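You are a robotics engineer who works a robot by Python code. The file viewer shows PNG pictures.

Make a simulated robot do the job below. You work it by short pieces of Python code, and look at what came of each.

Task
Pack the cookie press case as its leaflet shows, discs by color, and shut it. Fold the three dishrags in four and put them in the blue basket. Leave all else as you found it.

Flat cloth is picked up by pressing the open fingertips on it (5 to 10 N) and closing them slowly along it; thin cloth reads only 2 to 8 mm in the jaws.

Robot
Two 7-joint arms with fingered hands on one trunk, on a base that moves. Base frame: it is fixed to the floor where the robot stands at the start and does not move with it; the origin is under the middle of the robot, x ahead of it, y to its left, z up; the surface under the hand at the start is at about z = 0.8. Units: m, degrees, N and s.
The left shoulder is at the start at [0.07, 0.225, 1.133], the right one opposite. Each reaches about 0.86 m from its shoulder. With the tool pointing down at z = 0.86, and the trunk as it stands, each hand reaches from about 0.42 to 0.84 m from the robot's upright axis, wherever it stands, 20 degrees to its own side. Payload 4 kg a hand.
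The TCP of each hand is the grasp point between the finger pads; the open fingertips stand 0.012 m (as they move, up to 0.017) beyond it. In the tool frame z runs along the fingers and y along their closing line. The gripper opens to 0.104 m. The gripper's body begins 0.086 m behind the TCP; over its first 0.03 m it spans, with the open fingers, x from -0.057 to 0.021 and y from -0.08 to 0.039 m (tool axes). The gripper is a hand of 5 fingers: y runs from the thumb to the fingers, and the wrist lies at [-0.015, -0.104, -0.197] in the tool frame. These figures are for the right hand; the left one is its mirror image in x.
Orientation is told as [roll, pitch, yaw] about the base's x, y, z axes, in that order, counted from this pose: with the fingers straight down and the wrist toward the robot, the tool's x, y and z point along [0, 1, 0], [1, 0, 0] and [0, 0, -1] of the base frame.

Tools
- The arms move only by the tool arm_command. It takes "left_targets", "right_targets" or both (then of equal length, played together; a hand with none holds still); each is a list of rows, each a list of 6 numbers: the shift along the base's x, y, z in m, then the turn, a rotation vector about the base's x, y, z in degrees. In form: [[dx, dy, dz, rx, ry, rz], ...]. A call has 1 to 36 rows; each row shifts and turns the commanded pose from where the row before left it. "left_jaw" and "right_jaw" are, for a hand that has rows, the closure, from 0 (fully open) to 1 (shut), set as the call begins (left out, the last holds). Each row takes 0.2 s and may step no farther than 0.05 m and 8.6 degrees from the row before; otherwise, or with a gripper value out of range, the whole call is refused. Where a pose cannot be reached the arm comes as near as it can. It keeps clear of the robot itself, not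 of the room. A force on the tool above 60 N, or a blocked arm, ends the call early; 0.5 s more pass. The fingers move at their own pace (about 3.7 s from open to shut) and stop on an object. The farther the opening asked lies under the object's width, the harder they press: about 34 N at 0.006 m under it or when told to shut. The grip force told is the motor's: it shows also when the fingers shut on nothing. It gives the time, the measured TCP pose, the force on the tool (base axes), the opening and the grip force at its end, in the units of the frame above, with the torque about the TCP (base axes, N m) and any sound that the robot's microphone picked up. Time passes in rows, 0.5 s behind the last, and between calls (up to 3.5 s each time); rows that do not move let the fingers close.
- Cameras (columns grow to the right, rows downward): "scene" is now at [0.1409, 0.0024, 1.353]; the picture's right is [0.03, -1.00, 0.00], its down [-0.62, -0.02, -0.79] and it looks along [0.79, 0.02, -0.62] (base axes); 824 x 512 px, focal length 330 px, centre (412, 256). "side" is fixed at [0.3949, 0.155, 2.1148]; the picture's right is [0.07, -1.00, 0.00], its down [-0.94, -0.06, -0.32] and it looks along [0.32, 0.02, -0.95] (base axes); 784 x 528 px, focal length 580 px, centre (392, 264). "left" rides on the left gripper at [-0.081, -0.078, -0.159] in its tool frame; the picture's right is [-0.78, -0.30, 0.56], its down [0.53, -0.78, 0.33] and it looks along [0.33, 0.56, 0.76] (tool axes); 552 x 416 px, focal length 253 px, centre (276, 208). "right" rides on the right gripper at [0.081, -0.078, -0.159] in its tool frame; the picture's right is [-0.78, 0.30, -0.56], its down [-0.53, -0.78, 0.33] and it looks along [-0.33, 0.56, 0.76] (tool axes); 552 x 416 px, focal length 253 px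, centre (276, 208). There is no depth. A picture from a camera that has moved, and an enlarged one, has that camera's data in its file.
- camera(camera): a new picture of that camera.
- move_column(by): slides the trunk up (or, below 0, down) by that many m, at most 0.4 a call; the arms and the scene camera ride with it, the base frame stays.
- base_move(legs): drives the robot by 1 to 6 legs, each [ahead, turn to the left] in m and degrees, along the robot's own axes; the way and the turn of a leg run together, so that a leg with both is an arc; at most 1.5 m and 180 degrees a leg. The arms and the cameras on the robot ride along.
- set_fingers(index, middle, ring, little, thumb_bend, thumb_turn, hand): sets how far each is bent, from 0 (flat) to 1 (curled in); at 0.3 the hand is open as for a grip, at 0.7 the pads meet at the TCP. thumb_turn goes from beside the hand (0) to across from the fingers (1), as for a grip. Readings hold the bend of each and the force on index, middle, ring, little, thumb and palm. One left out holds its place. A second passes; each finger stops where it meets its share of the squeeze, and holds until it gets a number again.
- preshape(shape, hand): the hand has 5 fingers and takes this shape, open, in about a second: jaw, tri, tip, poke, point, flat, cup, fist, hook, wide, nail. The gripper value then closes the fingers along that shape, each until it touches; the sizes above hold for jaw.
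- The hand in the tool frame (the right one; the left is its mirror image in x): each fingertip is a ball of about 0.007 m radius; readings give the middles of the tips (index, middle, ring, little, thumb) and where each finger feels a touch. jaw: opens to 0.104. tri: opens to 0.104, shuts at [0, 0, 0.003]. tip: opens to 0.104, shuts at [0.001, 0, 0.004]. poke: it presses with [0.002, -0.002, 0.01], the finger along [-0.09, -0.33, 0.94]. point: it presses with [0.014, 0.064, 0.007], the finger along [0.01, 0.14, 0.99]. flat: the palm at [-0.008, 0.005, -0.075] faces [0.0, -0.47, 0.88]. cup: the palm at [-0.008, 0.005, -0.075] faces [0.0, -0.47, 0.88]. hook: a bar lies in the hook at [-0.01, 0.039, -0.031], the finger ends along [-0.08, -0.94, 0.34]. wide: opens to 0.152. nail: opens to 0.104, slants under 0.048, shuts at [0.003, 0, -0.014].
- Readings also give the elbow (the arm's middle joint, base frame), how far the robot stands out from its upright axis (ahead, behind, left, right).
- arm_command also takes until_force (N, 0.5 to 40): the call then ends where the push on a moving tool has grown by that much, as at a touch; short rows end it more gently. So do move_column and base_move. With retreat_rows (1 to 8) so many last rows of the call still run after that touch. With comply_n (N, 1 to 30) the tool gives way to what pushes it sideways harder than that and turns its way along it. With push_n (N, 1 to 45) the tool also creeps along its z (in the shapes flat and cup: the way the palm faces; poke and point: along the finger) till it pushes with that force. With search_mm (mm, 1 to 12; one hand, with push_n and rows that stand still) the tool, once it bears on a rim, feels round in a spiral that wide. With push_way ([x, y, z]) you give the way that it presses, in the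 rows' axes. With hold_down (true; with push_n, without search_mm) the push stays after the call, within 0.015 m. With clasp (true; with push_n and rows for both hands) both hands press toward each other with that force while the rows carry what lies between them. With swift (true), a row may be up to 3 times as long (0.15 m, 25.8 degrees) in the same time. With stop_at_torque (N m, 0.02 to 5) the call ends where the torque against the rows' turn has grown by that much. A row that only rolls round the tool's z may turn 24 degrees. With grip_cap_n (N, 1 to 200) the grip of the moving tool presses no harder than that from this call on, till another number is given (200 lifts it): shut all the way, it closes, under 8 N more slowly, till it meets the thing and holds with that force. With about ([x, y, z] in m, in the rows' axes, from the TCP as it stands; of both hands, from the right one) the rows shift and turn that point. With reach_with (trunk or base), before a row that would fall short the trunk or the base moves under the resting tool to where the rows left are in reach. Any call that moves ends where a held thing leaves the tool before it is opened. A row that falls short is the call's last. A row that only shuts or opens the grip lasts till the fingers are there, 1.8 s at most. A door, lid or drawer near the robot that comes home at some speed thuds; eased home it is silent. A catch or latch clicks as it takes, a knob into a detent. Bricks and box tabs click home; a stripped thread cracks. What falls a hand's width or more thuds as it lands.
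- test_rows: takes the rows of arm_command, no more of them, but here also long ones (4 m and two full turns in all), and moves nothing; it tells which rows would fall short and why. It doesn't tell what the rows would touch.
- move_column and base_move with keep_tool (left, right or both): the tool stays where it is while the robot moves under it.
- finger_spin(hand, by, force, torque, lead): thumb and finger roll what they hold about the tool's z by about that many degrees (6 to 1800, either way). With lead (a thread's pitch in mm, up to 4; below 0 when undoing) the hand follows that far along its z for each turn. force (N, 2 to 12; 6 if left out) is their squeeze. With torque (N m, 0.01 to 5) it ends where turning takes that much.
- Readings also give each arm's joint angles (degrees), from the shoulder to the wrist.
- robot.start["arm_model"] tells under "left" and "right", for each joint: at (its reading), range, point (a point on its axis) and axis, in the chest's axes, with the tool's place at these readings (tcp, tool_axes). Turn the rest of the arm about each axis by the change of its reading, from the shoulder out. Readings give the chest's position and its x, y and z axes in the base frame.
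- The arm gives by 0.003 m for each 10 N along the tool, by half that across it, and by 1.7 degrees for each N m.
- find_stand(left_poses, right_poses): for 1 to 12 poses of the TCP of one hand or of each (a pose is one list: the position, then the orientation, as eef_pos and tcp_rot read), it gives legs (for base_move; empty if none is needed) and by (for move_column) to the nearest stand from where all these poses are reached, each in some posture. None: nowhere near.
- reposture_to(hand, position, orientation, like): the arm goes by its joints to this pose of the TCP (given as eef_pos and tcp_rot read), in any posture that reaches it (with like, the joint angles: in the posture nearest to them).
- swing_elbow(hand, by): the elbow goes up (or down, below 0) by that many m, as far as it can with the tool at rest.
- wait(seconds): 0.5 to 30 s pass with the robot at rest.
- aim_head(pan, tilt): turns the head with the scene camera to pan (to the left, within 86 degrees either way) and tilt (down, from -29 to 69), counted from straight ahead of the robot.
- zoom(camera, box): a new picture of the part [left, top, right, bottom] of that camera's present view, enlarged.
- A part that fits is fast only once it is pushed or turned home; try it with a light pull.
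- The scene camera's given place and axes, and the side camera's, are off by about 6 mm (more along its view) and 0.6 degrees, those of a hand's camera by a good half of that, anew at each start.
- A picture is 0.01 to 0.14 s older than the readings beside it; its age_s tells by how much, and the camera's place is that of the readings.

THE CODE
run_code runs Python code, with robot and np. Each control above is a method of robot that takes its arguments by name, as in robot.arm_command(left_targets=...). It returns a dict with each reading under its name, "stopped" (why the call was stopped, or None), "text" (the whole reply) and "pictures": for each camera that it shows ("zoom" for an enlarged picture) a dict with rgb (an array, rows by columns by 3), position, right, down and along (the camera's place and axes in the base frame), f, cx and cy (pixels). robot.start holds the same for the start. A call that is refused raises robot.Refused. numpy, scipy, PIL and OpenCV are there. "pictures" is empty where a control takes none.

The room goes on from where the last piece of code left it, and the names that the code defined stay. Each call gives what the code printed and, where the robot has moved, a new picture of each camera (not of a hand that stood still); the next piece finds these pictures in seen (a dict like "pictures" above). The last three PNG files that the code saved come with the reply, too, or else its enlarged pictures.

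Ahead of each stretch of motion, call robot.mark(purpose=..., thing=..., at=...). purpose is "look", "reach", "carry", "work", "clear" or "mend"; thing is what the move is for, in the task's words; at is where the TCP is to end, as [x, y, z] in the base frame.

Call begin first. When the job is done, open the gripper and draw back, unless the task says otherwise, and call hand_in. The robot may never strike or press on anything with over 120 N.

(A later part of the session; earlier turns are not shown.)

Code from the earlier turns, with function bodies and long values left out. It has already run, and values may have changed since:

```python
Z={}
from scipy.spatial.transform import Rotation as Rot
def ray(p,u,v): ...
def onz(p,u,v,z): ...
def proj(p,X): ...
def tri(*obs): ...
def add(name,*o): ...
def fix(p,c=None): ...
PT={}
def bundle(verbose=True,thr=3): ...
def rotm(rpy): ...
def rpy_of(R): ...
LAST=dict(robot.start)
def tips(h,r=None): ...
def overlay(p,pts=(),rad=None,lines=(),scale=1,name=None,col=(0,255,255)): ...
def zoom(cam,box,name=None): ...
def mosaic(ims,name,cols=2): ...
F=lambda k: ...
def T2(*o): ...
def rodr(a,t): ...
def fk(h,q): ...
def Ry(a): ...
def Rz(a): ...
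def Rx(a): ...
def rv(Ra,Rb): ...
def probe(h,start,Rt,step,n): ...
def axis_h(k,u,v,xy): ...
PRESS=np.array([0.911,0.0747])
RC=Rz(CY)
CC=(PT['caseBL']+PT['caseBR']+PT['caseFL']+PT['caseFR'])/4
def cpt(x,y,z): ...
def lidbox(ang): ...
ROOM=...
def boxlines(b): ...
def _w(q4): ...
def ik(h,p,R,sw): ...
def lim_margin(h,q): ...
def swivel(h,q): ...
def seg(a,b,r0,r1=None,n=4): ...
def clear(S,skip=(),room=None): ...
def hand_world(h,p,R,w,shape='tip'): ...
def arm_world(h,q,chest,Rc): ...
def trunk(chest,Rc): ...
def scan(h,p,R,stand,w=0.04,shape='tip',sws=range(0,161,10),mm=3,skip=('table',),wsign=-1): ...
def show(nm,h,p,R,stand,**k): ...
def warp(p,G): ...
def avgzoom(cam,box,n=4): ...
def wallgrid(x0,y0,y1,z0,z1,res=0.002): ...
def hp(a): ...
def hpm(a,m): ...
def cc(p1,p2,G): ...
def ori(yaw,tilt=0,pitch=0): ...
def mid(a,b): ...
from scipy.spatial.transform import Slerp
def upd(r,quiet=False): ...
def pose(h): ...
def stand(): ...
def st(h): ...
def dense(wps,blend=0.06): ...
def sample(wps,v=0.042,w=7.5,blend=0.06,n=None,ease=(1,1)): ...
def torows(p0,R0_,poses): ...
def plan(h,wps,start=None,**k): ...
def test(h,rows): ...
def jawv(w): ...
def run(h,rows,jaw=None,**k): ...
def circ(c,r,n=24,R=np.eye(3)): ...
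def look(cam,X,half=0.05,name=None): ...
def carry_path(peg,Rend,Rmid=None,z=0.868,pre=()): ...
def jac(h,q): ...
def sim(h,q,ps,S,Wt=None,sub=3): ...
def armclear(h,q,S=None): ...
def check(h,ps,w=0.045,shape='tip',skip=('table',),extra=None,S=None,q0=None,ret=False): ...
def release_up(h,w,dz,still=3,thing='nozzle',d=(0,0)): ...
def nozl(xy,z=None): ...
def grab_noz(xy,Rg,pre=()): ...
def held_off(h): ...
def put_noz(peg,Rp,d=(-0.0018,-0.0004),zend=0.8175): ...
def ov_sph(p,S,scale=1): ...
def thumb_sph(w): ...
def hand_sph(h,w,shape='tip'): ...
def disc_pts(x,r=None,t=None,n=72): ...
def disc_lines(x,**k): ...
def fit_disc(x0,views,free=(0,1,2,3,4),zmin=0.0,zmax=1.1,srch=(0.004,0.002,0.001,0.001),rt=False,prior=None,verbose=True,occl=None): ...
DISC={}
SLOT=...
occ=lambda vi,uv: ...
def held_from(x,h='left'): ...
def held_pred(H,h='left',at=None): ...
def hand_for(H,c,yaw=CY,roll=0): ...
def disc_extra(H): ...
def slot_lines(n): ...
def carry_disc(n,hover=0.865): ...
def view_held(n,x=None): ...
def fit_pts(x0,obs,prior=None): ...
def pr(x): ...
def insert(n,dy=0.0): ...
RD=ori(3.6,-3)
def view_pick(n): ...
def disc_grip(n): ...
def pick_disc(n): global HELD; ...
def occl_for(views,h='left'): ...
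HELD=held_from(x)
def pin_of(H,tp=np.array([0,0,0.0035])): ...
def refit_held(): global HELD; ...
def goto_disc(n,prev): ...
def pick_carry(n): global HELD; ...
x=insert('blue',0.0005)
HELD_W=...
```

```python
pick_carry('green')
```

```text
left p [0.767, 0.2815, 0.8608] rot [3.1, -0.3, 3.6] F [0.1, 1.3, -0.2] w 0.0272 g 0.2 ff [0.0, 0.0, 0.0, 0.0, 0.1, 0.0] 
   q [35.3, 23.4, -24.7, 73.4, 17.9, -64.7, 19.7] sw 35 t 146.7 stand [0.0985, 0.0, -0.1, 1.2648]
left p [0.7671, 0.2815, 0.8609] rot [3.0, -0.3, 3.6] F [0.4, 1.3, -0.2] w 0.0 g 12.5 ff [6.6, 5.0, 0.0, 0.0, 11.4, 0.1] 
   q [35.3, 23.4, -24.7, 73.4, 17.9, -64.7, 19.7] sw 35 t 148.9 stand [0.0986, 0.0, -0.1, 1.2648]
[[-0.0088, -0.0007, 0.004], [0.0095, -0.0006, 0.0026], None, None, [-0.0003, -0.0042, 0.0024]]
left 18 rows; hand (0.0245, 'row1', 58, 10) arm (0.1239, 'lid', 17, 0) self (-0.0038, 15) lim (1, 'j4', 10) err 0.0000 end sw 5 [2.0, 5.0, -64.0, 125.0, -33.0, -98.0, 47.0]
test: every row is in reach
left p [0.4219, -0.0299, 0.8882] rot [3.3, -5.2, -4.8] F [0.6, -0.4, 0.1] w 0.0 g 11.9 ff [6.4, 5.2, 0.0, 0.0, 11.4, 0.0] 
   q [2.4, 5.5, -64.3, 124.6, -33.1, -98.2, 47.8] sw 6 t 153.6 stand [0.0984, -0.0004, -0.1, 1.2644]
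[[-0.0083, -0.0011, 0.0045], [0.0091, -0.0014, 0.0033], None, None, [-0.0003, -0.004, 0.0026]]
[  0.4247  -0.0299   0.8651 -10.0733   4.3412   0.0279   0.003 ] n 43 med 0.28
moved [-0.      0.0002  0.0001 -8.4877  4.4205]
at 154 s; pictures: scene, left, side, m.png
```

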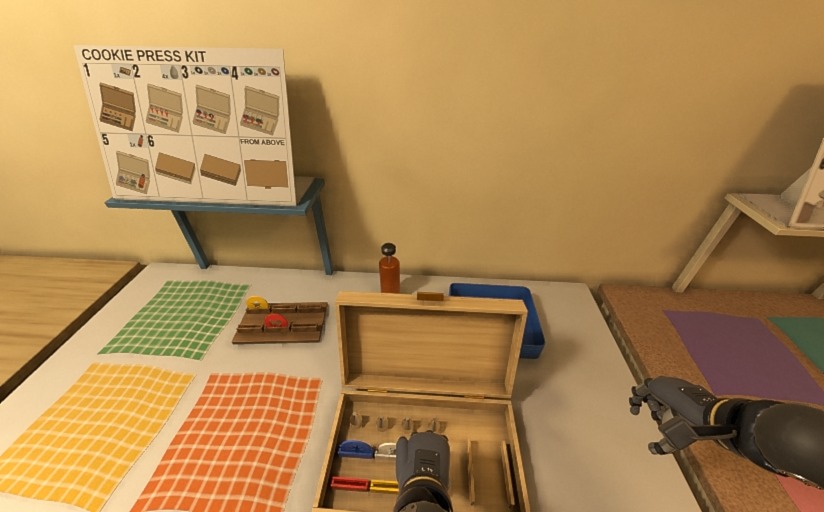

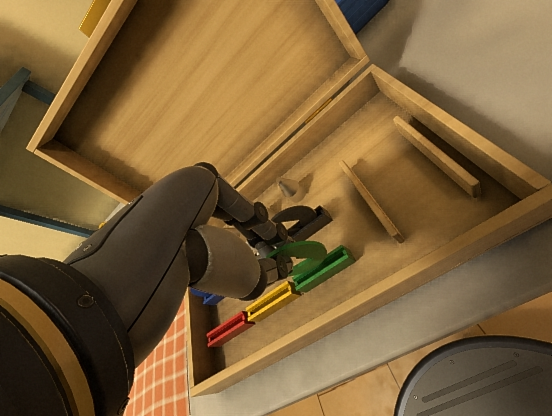

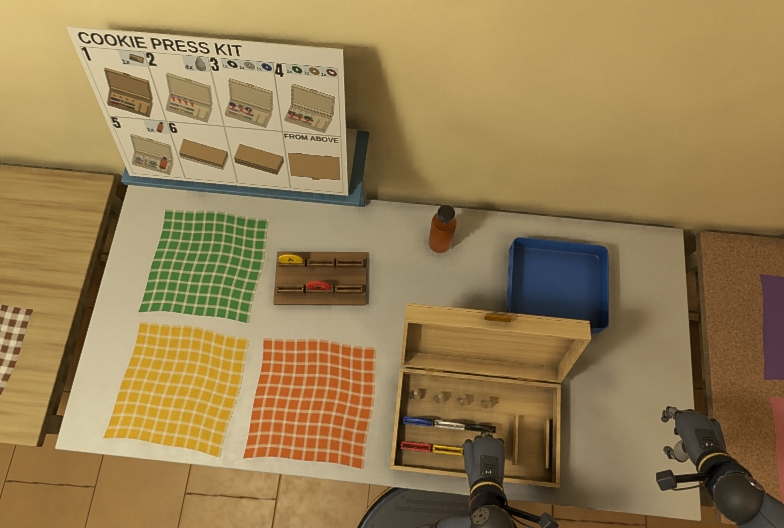

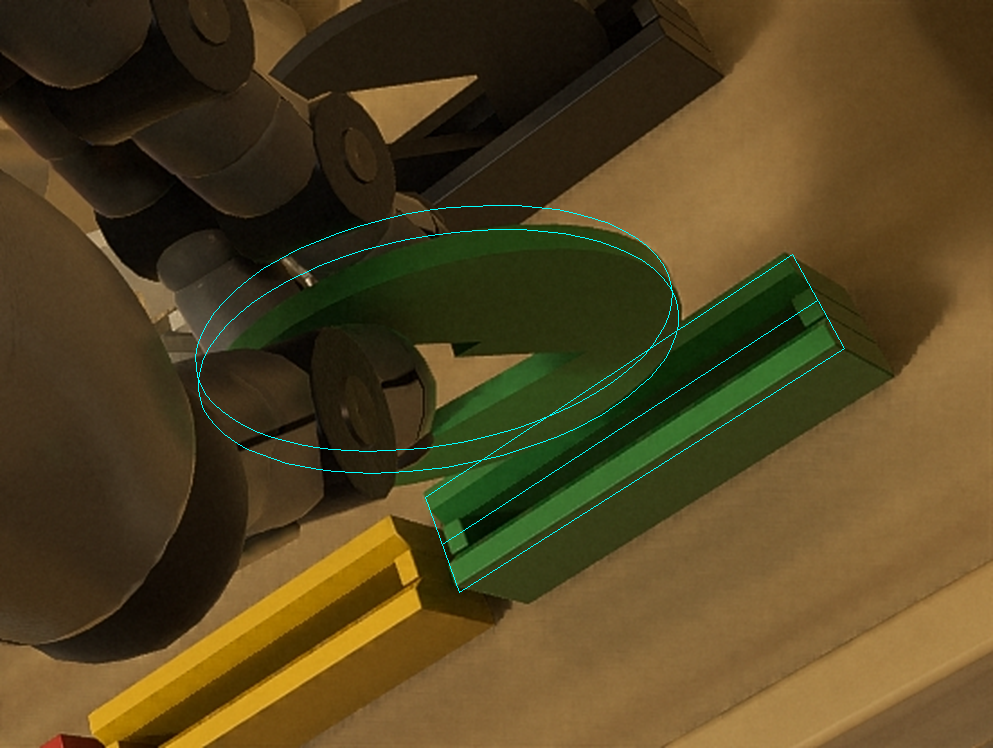

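```python
x0=held_pred(HELD_W)
def pr(x): return [(x[1]-x0[1])/0.001,(x[2]-x0[2])/0.001]
x=fit_pts(x0,[(Z['lh'],np.array([(232,347),(290,296),(360,262),(450,233),(540,224),(610,233),(660,263),(681,308),(400,485),(450,477),(500,462)])/1.8)],pr);print(x)
V_=[Z['lh']];x=fit_disc(x,V_,zmin=-1.1,srch=(0.0005,0.0005),occl=occl_for(V_),prior=[.002,.001,.001,6,6])
mosaic([overlay(Z['lh'],lines=disc_lines(x),scale=1.5),overlay(Z['lh'],scale=1.5)],'m.png')
```

```text
rms 0.6767682934984035 sd [0.4918 0.3112 0.8504 0.3698 0.3663]
[ 0.4228 -0.0294  0.8642 -6.7442 -0.508 ]
[ 0.4229 -0.0295  0.8642 -6.8184 -0.6168  0.0279  0.003 ] n 48 med 0.02
at 154 s; pictures: m.png
```

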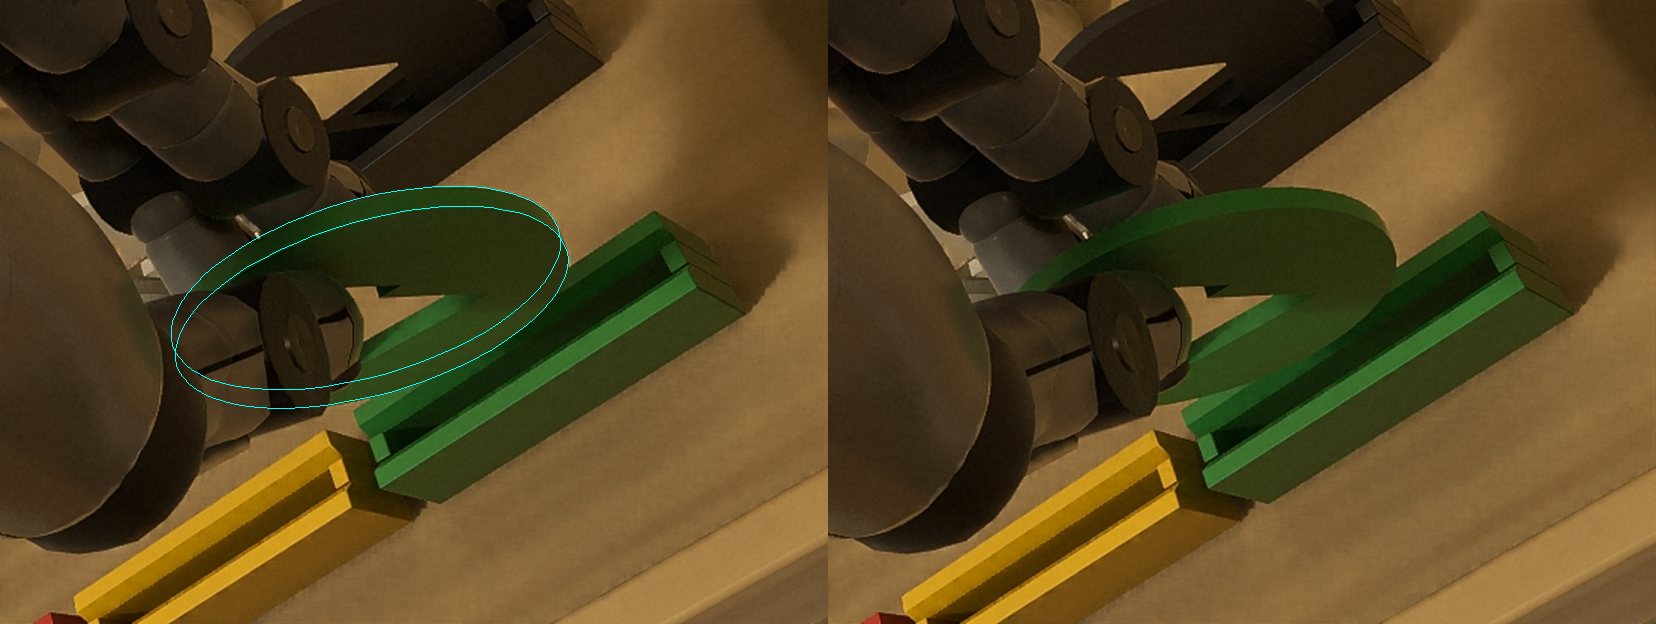

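```python
HELD=held_from(x);HELD_G=HELD
def refit_held():
    global HELD
    V_=[Z['lh']];best=None;t=LAST['left_touch'];p,R=pose('left');x0=held_pred(HELD)
    ty=(t[0][1]+t[1][1])/4+t[4][1]/2;x0[:3]+=R[:,1]*(ty+0.0003)*0.8;x0[3]-=2
    x=fit_disc(x0,V_,zmin=-1.1,srch=(0.002,0.0012,0.0008,0.0006),occl=occl_for(V_),prior=[.002,.001,.001,6,6])
    print('moved',x-x0);HELD=held_from(x);return x
x=insert('green',0.0003)
if x[2]<0.8375:
    goto_disc('yellow','green');view_pick('yellow')
else: view_held('green')
```

```text
left 9 rows; hand (0.0225, 'row1', 2, 8) arm (0.1613, 'table', 7, 0) self (0.0057, 0) lim (16, 'j6', 2) err 0.0000 end sw 4 [1.0, 5.0, -64.0, 119.0, -36.0, -95.0, 54.0]
left p [0.424, -0.03, 0.8565] rot [3.6, -4.3, -0.2] F [0.0, 1.1, 1.4] w 0.0 g 11.7 ff [6.9, 5.2, 0.1, 0.0, 11.5, 0.0] 
   q [1.1, 5.2, -64.0, 118.7, -35.0, -95.9, 53.7] sw 4 t 155.6 stand [0.0985, -0.0002, -0.1, 1.2655]
disc [ 0.4246 -0.0294  0.8324 -2.1943  0.2931] slot [ 0.4245 -0.0299  0.8233]
left 21 rows; hand (0.0105, 'discs', 26, 20) arm (0.1062, 'shelf', 17, 19) self (0.0043, 2) lim (5, 'j4', 6) err 0.0000 end sw 31 [51.0, 26.0, -17.0, 44.0, 30.0, -55.0, -5.0]
test: every row is in reach
left p [0.4238, -0.03, 0.8565] rot [3.6, -4.3, -0.2] F [-0.8, 1.0, 0.4] w 0.0269 g 0.0 ff [0.1, 0.0, 0.1, 0.0, 0.1, 0.1] 
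   q [1.1, 5.2, -64.0, 118.7, -35.0, -95.9, 53.6] sw 4 t 157.5 stand [0.0984, -0.0002, -0.1, 1.2655]
left p [0.8222, 0.4198, 0.8883] rot [2.6, -0.3, 3.4] F [-1.0, 0.4, -0.8] w 0.0269 g 0.0 ff [0.0, 0.0, 0.0, 0.0, 0.0, 0.0] 
   q [50.4, 26.4, -17.0, 44.0, 30.6, -55.0, -5.6] sw 31 t 162.3 stand [0.0986, -0.0001, -0.1, 1.2647]
at 162 s; pictures: scene, left, side, m.png
```

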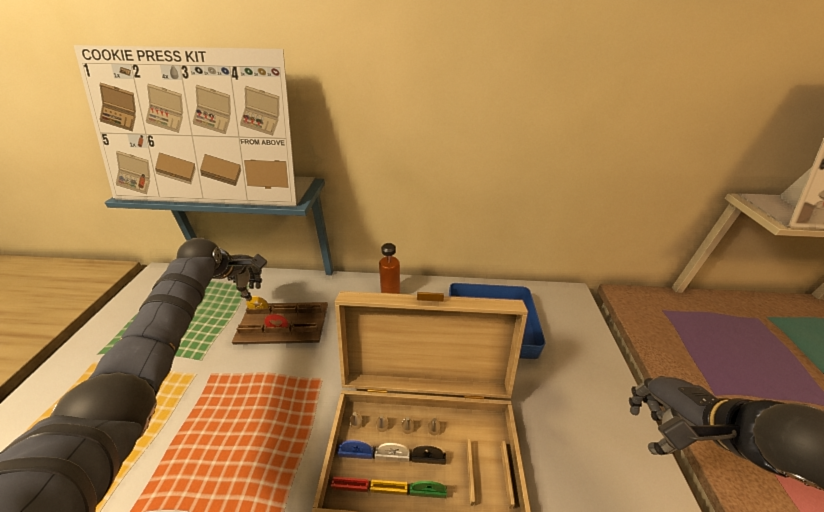

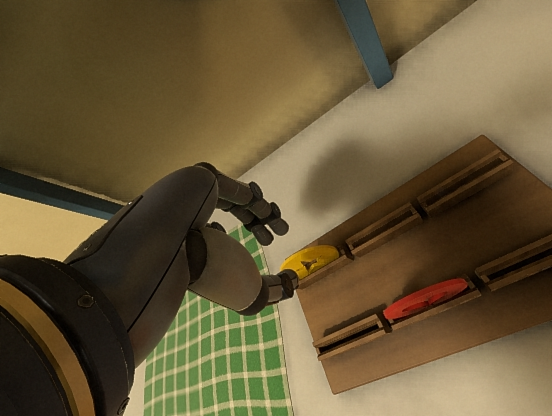

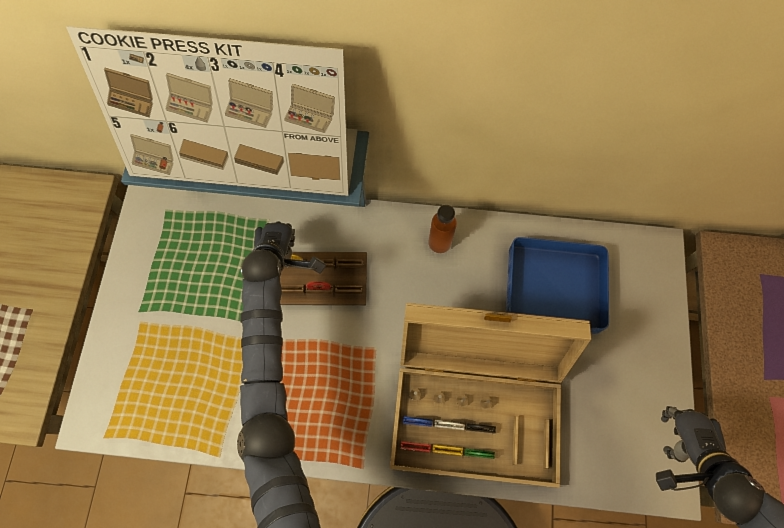

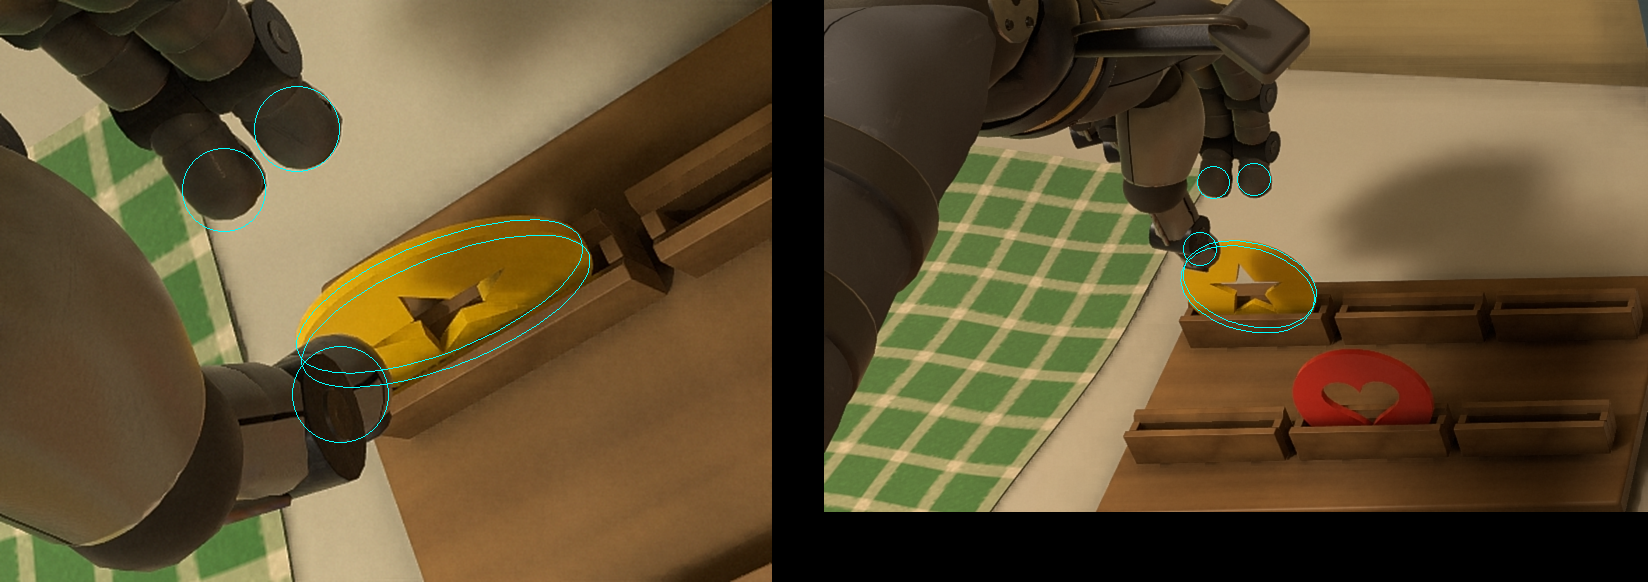

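```python
DISC['yellow'][0]+=0.001
pick_carry('yellow')
```

```text
left p [0.8229, 0.4198, 0.8605] rot [3.1, 0.2, 4.0] F [-1.0, 1.5, 0.8] w 0.0269 g 0.1 ff [0.1, 0.1, 0.1, 0.0, 0.0, 0.0] 
   q [51.1, 24.6, -17.5, 37.9, 29.9, -50.6, -6.7] sw 31 t 163.6 stand [0.0986, -0.0, -0.1, 1.2647]
left p [0.8231, 0.4201, 0.8608] rot [3.2, 0.1, 4.0] F [0.5, 1.8, -0.1] w 0.0 g 12.2 ff [5.8, 5.5, 0.0, 0.0, 11.1, 0.0] 
   q [51.1, 24.7, -17.5, 37.9, 29.8, -50.6, -6.7] sw 31 t 165.9 stand [0.0986, -0.0, -0.1, 1.2647]
[[-0.009, -0.001, 0.004], [0.0094, -0.0005, 0.0038], None, None, [0.0002, -0.0049, 0.0029]]
left 19 rows; hand (0.0257, 'discs', 58, 0) arm (0.1376, 'shelf', 17, 0) self (-0.0121, 16) lim (0, 'j4', 13) err 0.0000 end sw 6 [-4.0, 14.0, -55.0, 134.0, -29.0, -93.0, 42.0]
test: every row is in reach
left p [0.4231, 0.038, 0.8879] rot [3.4, -5.0, -5.1] F [0.7, 0.7, -0.3] w 0.0 g 11.7 ff [5.8, 5.8, 0.1, 0.1, 11.6, 0.0] 
   q [-4.2, 14.4, -55.1, 133.6, -29.2, -93.0, 42.6] sw 6 t 170.8 stand [0.0984, -0.0003, -0.1, 1.2651]
[[-0.0082, -0.0017, 0.0053], [0.0085, -0.0013, 0.0039], None, None, [-0.0005, -0.0041, 0.0031]]
[ 0.4235  0.0381  0.8645 -5.3882  0.1754  0.0279  0.003 ] n 48 med 0.13
moved [-0.0004  0.0001  0.     -1.5115  0.0606]
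at 171 s; pictures: scene, left, side, m.png
```

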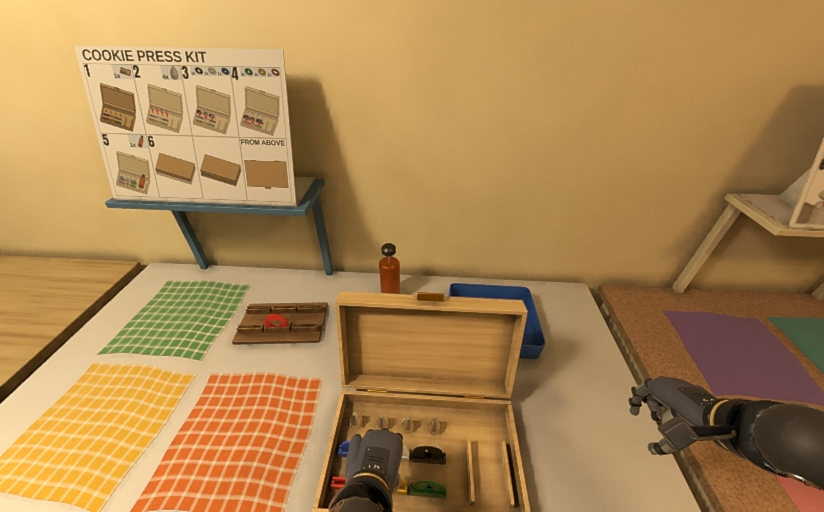

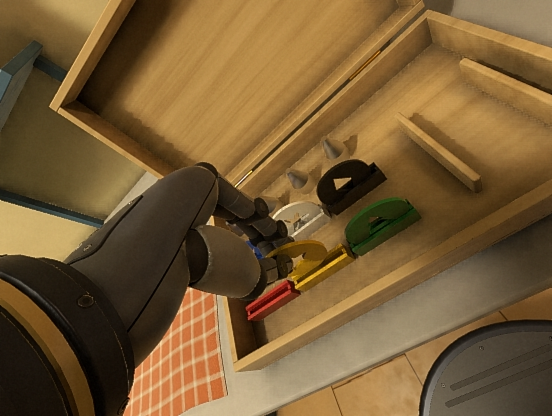

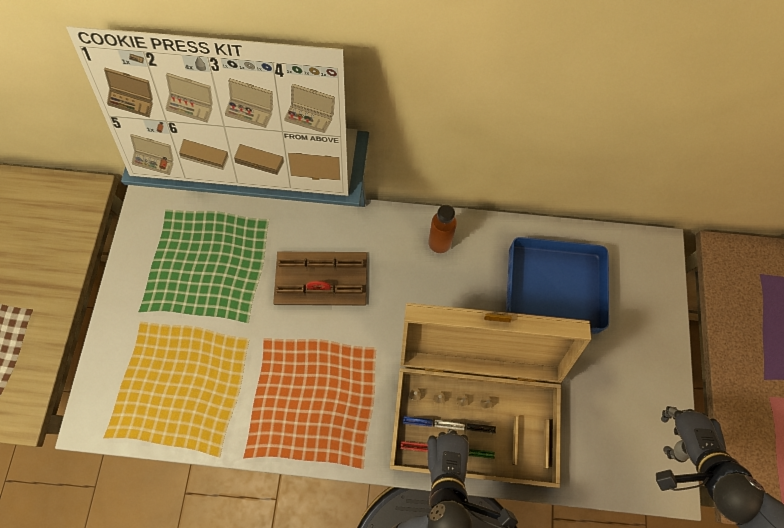

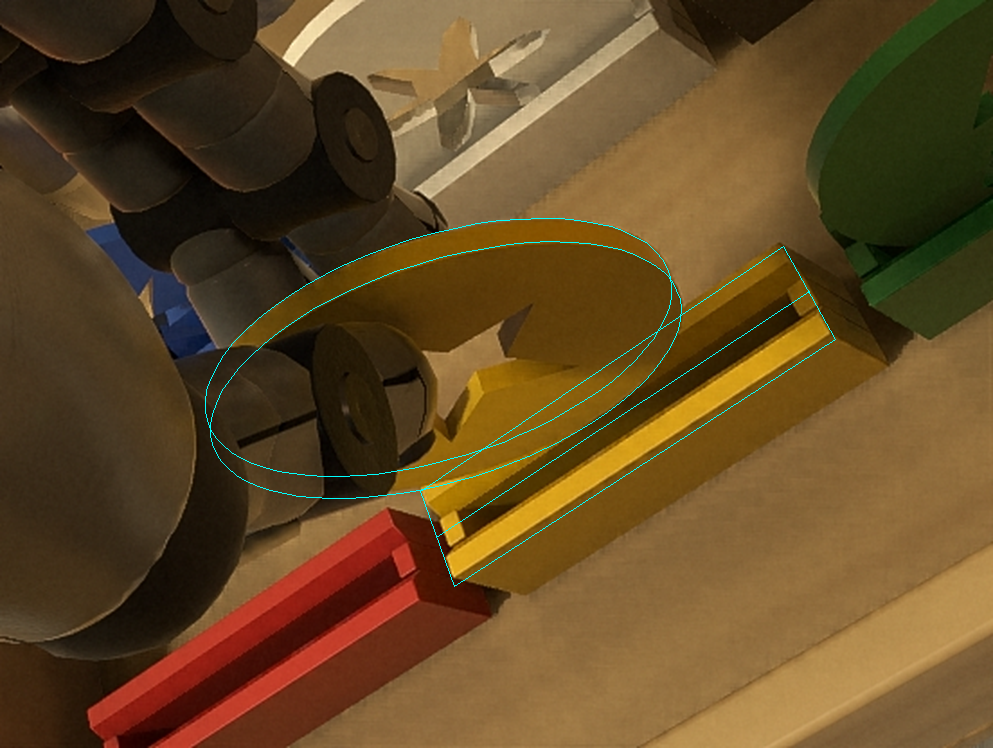

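```python
SLOT['yellow'][0]+=0.0003
x=insert('yellow',0.0005)
if x[2]<0.8375:
    RD=ori(3.6,-11);PH=0.019
    H1=HELD[1]@Rx(-8);pin=pin_of(HELD);HELD_W=(pin+H1@(HELD[1].T@(HELD[0]-pin))+[0,0.001,0],H1)
    goto_disc('red','yellow');view_pick('red')
    pe,Re=hand_for(HELD_W,[*SLOT['red'][:2],0.865]);p,R=pose('left');print(pe,rpy_of(Re))
    wps=[(p+[-0.005,0,0.055],R),([0.60,0.28,0.945],R),(pe+[0,0,0.04],Re),(pe,Re),(pe-[0,0,0.032],Re)]
    ps,rows=plan('left',wps,blend=[0,0.035,0.08,0.025,0.01,0],v=0.034)
    check('left',ps[3:],w=0.005,shape='tri',extra=disc_extra(HELD_W),skip=('table','discs'));test('left',rows)
else: view_held('yellow')
```

```text
left 9 rows; hand (0.0221, 'row1', 2, 8) arm (0.1727, 'cF', 15, 8) self (-0.002, 0) lim (11, 'j4', 0) err 0.0000 end sw 5 [-6.0, 15.0, -55.0, 128.0, -32.0, -88.0, 48.0]
left p [0.4276, 0.0392, 0.8567] rot [3.4, -5.4, -1.7] F [-0.2, 0.9, 3.6] w 0.0 g 12.3 ff [5.7, 6.2, 0.0, 0.0, 11.9, 0.0] 
   q [-6.1, 14.7, -54.6, 128.2, -32.0, -88.2, 47.8] sw 5 t 173.0 stand [0.0982, -0.0002, -0.1, 1.2652]
disc [ 0.4281  0.0394  0.8333 -1.9882 -0.2246] slot [0.4272 0.0384 0.8233]
left 17 rows; hand (0.0098, 'discs', 0, 16) arm (0.1339, 'lid', 17, 16) self (-0.0041, 1) lim (4, 'j4', 4) err 0.0000 end sw 34 [35.0, 26.0, -19.0, 75.0, 14.0, -69.0, 11.0]
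test: every row is in reach
left p [0.4276, 0.0394, 0.8557] rot [3.4, -5.3, -1.7] F [-0.6, 1.0, 1.0] w 0.0269 g 0.0 ff [0.0, 0.0, 0.0, 0.0, 0.1, 0.0] 
   q [-6.2, 14.7, -54.6, 128.1, -32.0, -88.1, 47.9] sw 5 t 174.6 stand [0.0984, -0.0002, -0.1, 1.2651]
left p [0.7627, 0.3485, 0.8875] rot [10.7, 0.3, 3.5] F [1.0, 0.3, -1.8] w 0.0269 g 0.0 ff [0.0, 0.1, 0.1, 0.0, 0.0, 0.0] 
   q [35.4, 25.7, -18.9, 74.7, 14.8, -69.1, 11.0] sw 34 t 178.5 stand [0.0985, -0.0, -0.1, 1.2652]
[0.4278 0.1059 0.8883] [11.4318 -5.165  -2.3368]
left 15 rows; hand (0.0139, 'cL', 51, 14) arm (0.1431, 'lid', 17, 0) self (0.0008, 11) lim (2, 'j4', 10) err 0.0000 end sw 14 [-6.0, 24.0, -53.0, 132.0, -31.0, -92.0, 46.0]
test: every row is in reach
at 178 s; pictures: scene, left, side, m.png
```

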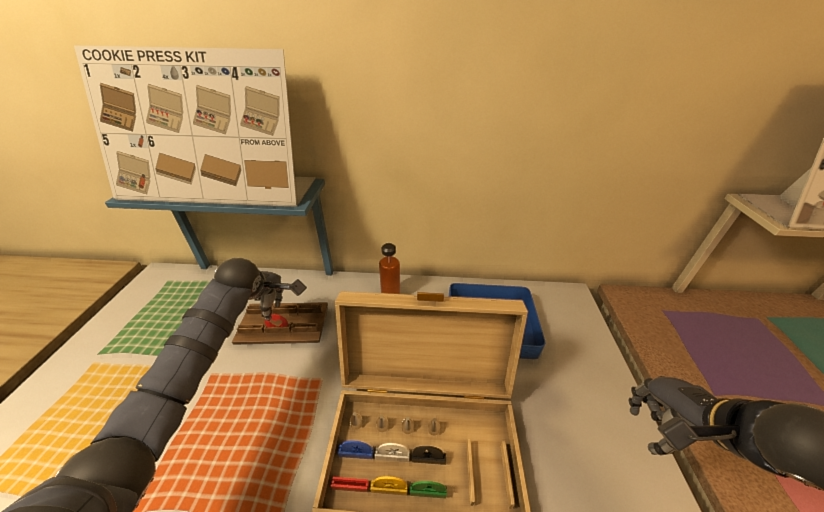

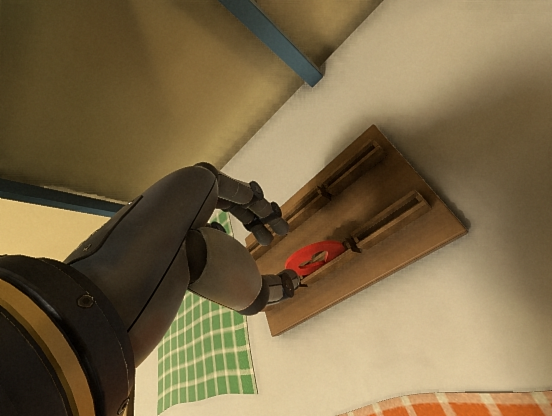

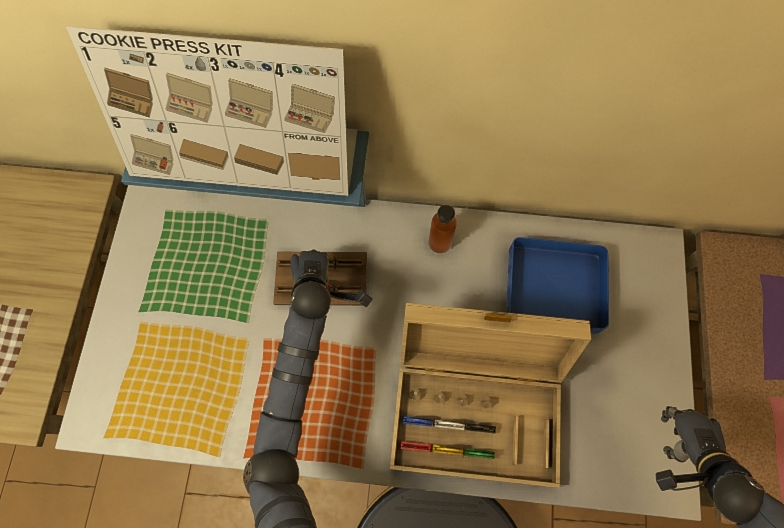

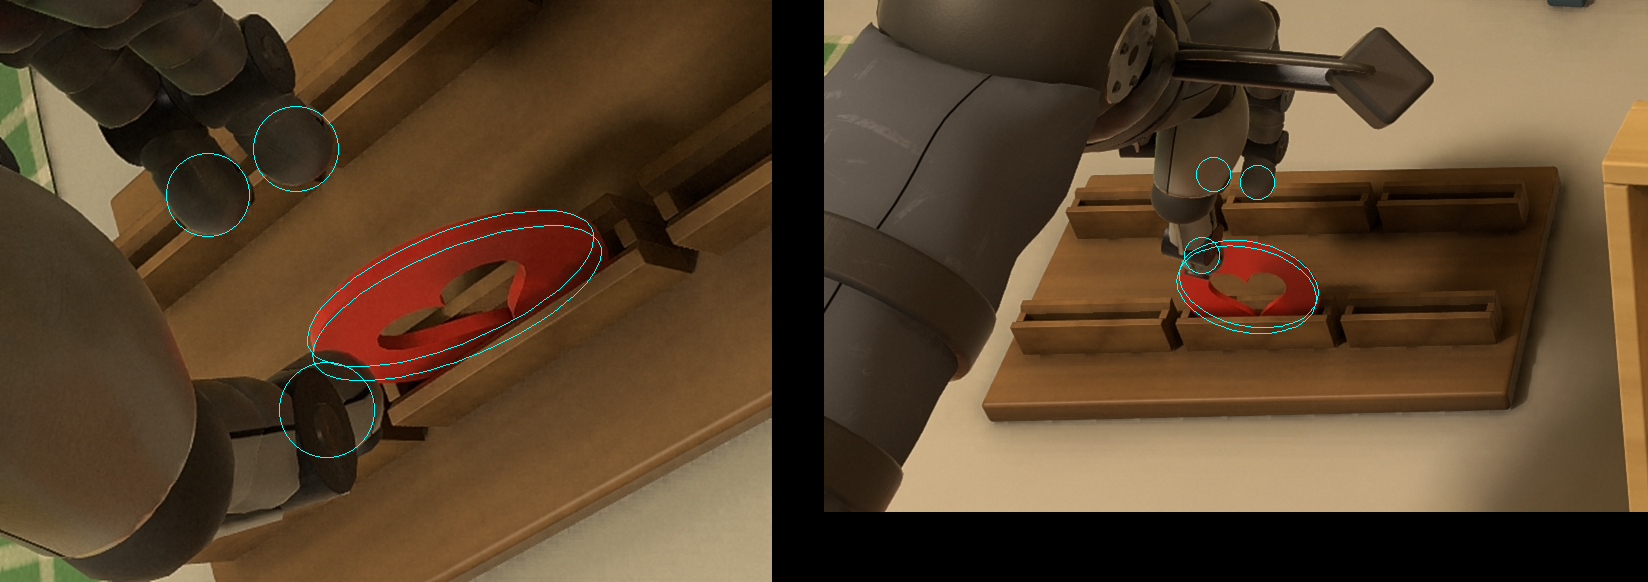

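```python
DISC['red'][1]-=0.0008;DISC['red'][0]+=0.0005
pick_carry('red')
```

```text
left p [0.7646, 0.3477, 0.8604] rot [11.2, -0.2, 3.5] F [0.5, 0.2, -0.4] w 0.0269 g 0.0 ff [0.1, 0.0, 0.0, 0.1, 0.0, 0.0] 
   q [34.3, 24.6, -19.5, 71.4, 13.0, -64.6, 11.6] sw 34 t 179.7 stand [0.0985, -0.0001, -0.1, 1.2652]
left p [0.7647, 0.3478, 0.8605] rot [11.2, -0.2, 3.5] F [0.9, 0.2, 0.2] w 0.0 g 11.6 ff [6.0, 4.7, 0.0, 0.1, 10.5, 0.0] 
   q [34.2, 24.6, -19.5, 71.5, 13.0, -64.6, 11.6] sw 34 t 182.2 stand [0.0986, -0.0, -0.1, 1.2652]
[[-0.0082, -0.0013, 0.0037], [0.0093, -0.0005, 0.003], None, None, [0.0002, -0.0041, 0.0022]]
left 15 rows; hand (0.0238, 'cL', 60, 14) arm (0.142, 'lid', 17, 1) self (-0.0014, 12) lim (2, 'j4', 11) err 0.0000 end sw 12 [-5.0, 21.0, -51.0, 137.0, -31.0, -97.0, 41.0]
test: every row is in reach
left p [0.4272, 0.1057, 0.8879] rot [11.2, -5.3, -1.9] F [-1.1, 1.6, 1.2] w 0.0003 g 12.1 ff [5.9, 4.8, 0.0, 0.1, 10.7, 0.0] 
   q [-4.7, 21.1, -52.0, 137.0, -30.8, -96.9, 41.3] sw 13 t 186.2 stand [0.0985, -0.0001, -0.1, 1.2645]
[[-0.0074, -0.001, 0.0025], [0.0091, -0.0008, 0.0027], None, None, [0.0004, -0.0041, 0.0038]]
[ 0.4264  0.107   0.8645 -3.0096 -0.1962  0.0279  0.003 ] n 51 med 0.06
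moved [-0.0006  0.0007 -0.      0.4745 -0.063 ]
at 186 s; pictures: scene, left, side, m.png
```

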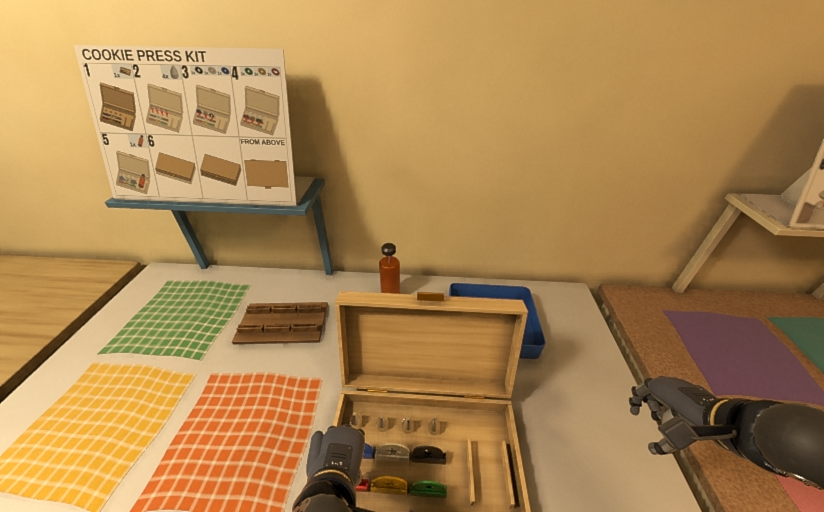

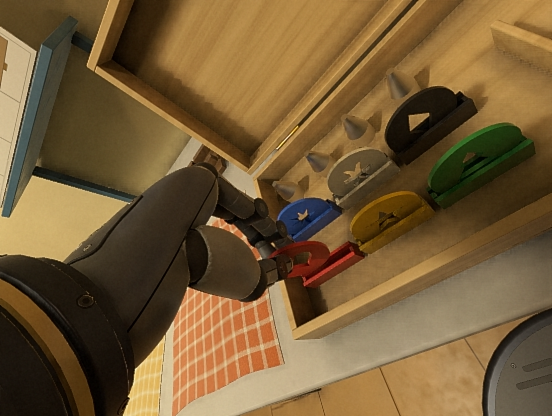

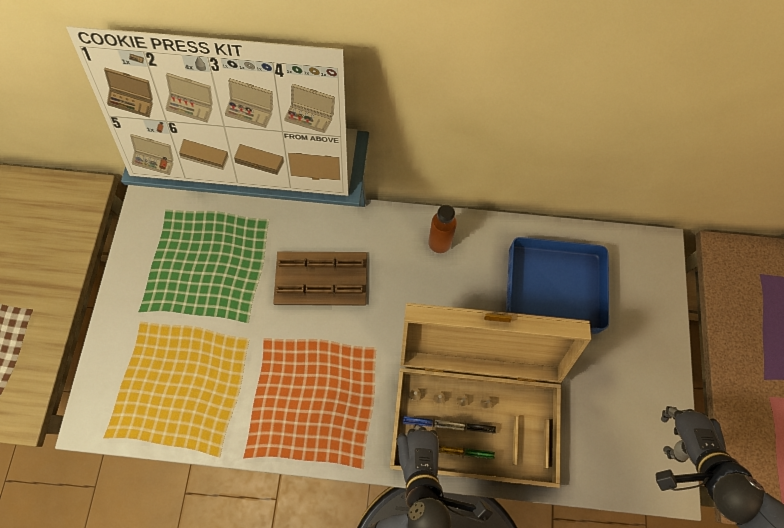

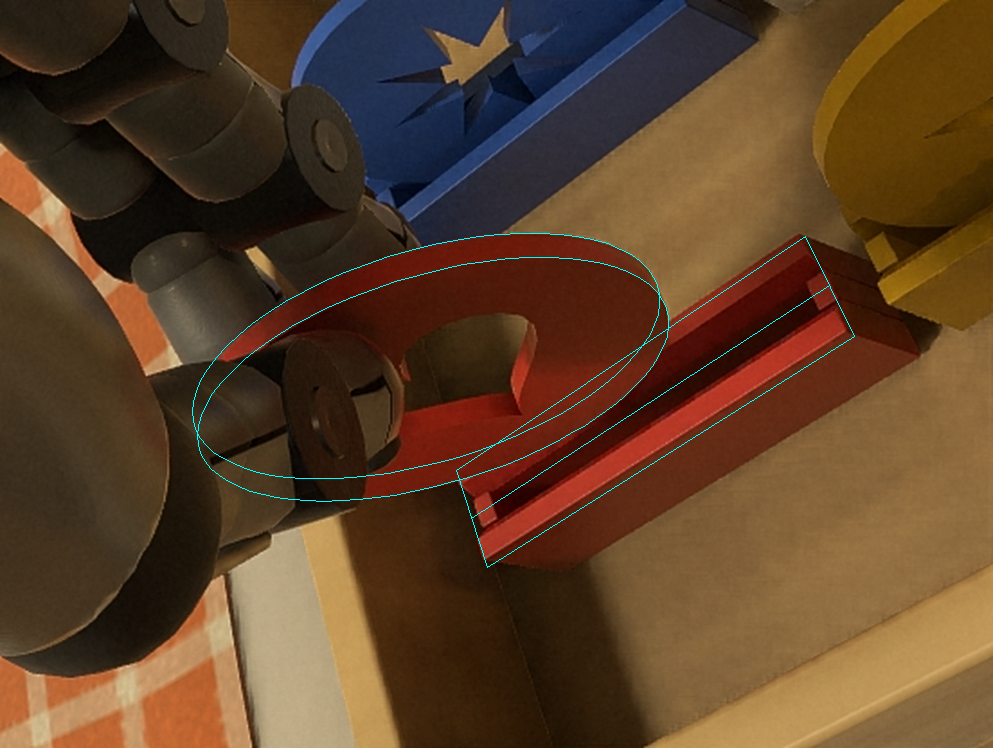

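```python
SLOT['red'][0]+=0.0005
x=insert('red',0.0005)
if x[2]<0.8375:
    release_up('left',0.027,0.04,still=3,thing='red disc')
a=look('scene',[*PRESS,0.91],0.08,name='ps');b=look('side',[*PRESS,0.89],0.07,name='pd');c=look('scene',[0.48,-0.13,0.82],0.10,name='cs');d=look('side',[0.48,-0.13,0.82],0.12,name='cd')
mosaic([overlay(v) for v in (a,b,c,d)],'m.png')
```

```text
left 9 rows; hand (0.0198, 'row1', 2, 8) arm (0.173, 'cF', 15, 8) self (0.0028, 0) lim (7, 'j4', 0) err 0.0000 end sw 13 [-6.0, 22.0, -52.0, 132.0, -31.0, -92.0, 46.0]
STOPPED: stopped in row 9 (left hand): the force on the tool changed by as much as was asked; the commanded pose now lies on the row's line, as far along as the tool got
left p [0.431, 0.1057, 0.859] rot [11.2, -5.2, -1.0] F [-1.2, 0.2, 0.8] w 0.0003 g 12.1 ff [6.1, 5.0, 0.1, 0.1, 11.3, 0.0] 
   q [-6.2, 21.8, -51.5, 132.3, -31.3, -91.9, 44.8] sw 12 t 188.8 stand [0.0981, -0.0002, -0.1, 1.2644]
disc [ 0.4301  0.107   0.8356 -2.1096 -0.0963] slot [0.4298 0.1065 0.8233]
left p [0.4313, 0.1063, 0.8985] rot [11.1, -5.3, -1.0] F [0.2, 0.5, -1.6] w 0.0285 g 0.1 ff [0.0, 0.0, 0.1, 0.0, 0.1, 0.1] 
   q [-4.2, 19.4, -50.8, 138.0, -30.7, -98.8, 39.4] sw 12 t 191.4 stand [0.0985, -0.0004, -0.1, 1.2644]
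at 191 s; pictures: scene, left, side, m.png
```

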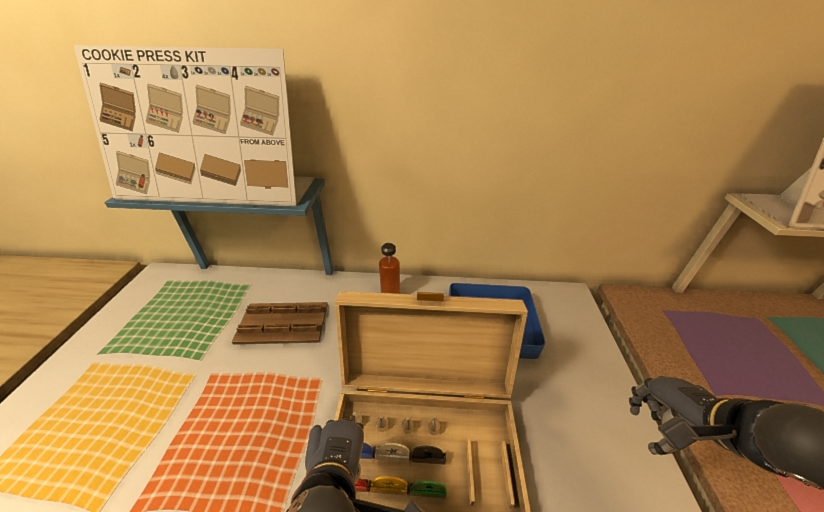

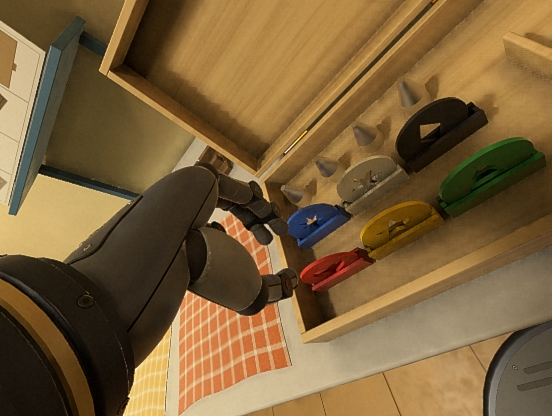

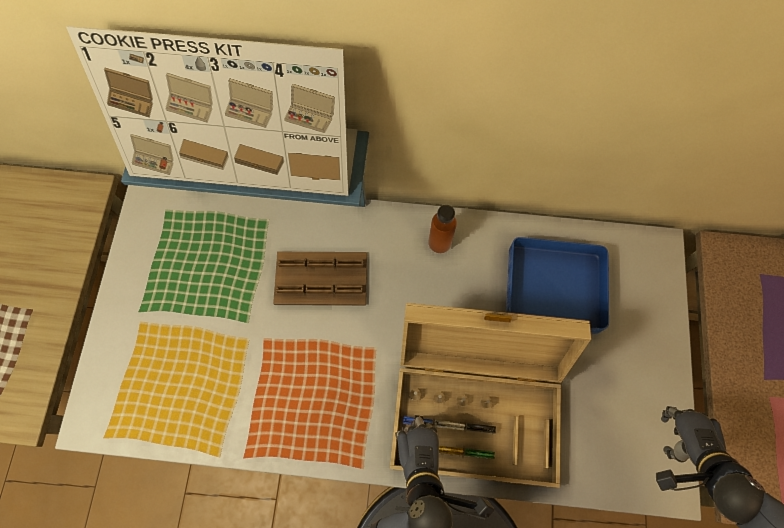

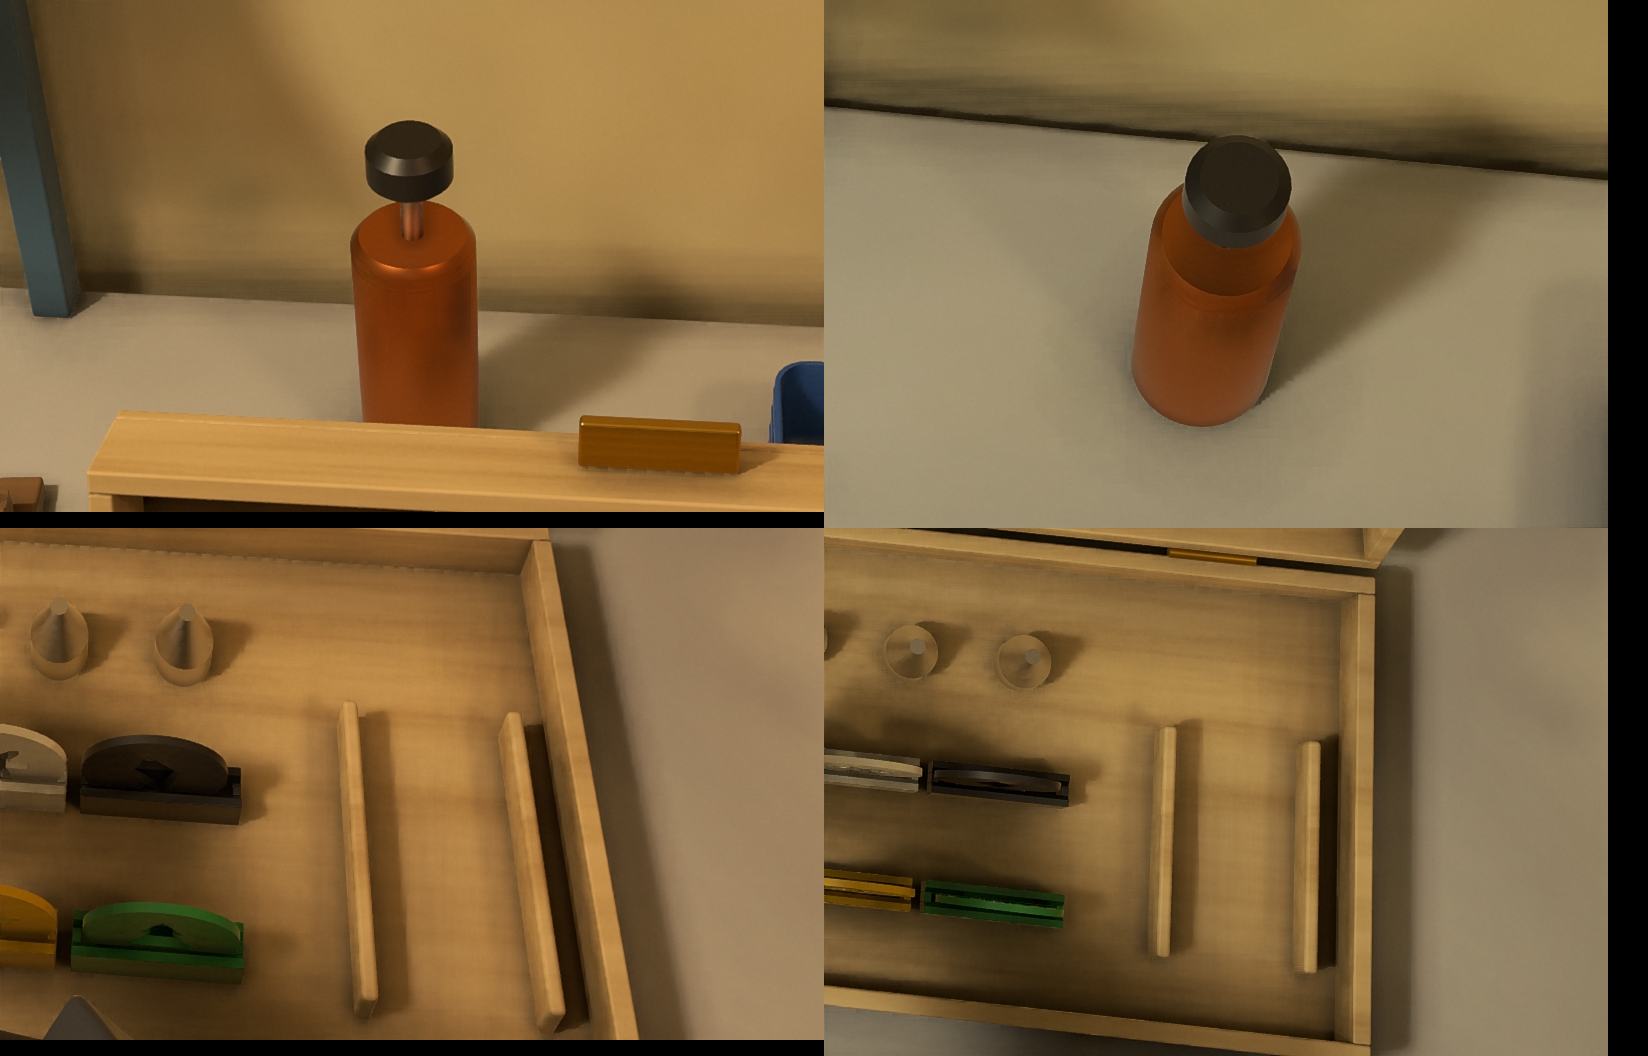

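```python
K,e=T2(('ps',409,141),('pd',1238-824,177),('lid_r',383,72),('lid_sc',243,61));print('knob',K,e);PRESS=K[:2]
print('barrel top',axis_h('ps',412,236,PRESS),'dia',np.linalg.norm(axis_h('ps',351,245,PRESS)-axis_h('ps',476,245,PRESS)))
ribs=[T2(('cs',a[0],a[1]-528),('cd',b[0]-824,b[1]-528))[0] for a,b in (((350,703),(1169,727)),((369,997),(1163,956)),((514,713),(1312,742)),((556,1017),(1309,972)))]
for r_ in ribs: print(r_,RC.T@(r_-[CC[0],CC[1],0]))
for k in ('caseBL','caseBR','caseFL','caseFR','lidTL','lidTR','lidTLb','lidTRb'): print(k,PT[k])
print('inner back',onz(F('cd'),1250-824,581-528,0.8365),'inner front',onz(F('cd'),1230-824,1032-528,0.8365),'inner right',onz(F('cd'),1355-824,850-528,0.8365))
```

```text
knob [0.9065 0.074  0.9798] [0.0014 0.0005 0.0008 0.0012]
barrel top [0.9065 0.0739 0.9254] dia 0.05562346351772076
[ 0.5069 -0.1078  0.8254] [ 0.0267 -0.0855  0.8254]
[ 0.4077 -0.1039  0.8289] [-0.0726 -0.0849  0.8289]
[ 0.5046 -0.1726  0.827 ] [ 0.0265 -0.1504  0.827 ]
[ 0.4055 -0.17    0.8225] [-0.0726 -0.1511  0.8225]
caseBL [0.5914 0.1504 0.8357]
caseBR [ 0.5802 -0.2008  0.8356]
caseFL [0.3817 0.1577 0.8356]
caseFR [ 0.3702 -0.1928  0.8355]
lidTL [0.6495 0.1485 1.042 ]
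lidTR [ 0.6372 -0.2012  1.0421]
lidTLb [0.6863 0.1474 1.0324]
lidTRb [ 0.6748 -0.203   1.0323]
inner back [ 0.5737 -0.1426  0.8365] inner front [ 0.3782 -0.1317  0.8365] inner right [ 0.4583 -0.188   0.8365]
at 191 s; pictures: none, as the robot has not moved
```

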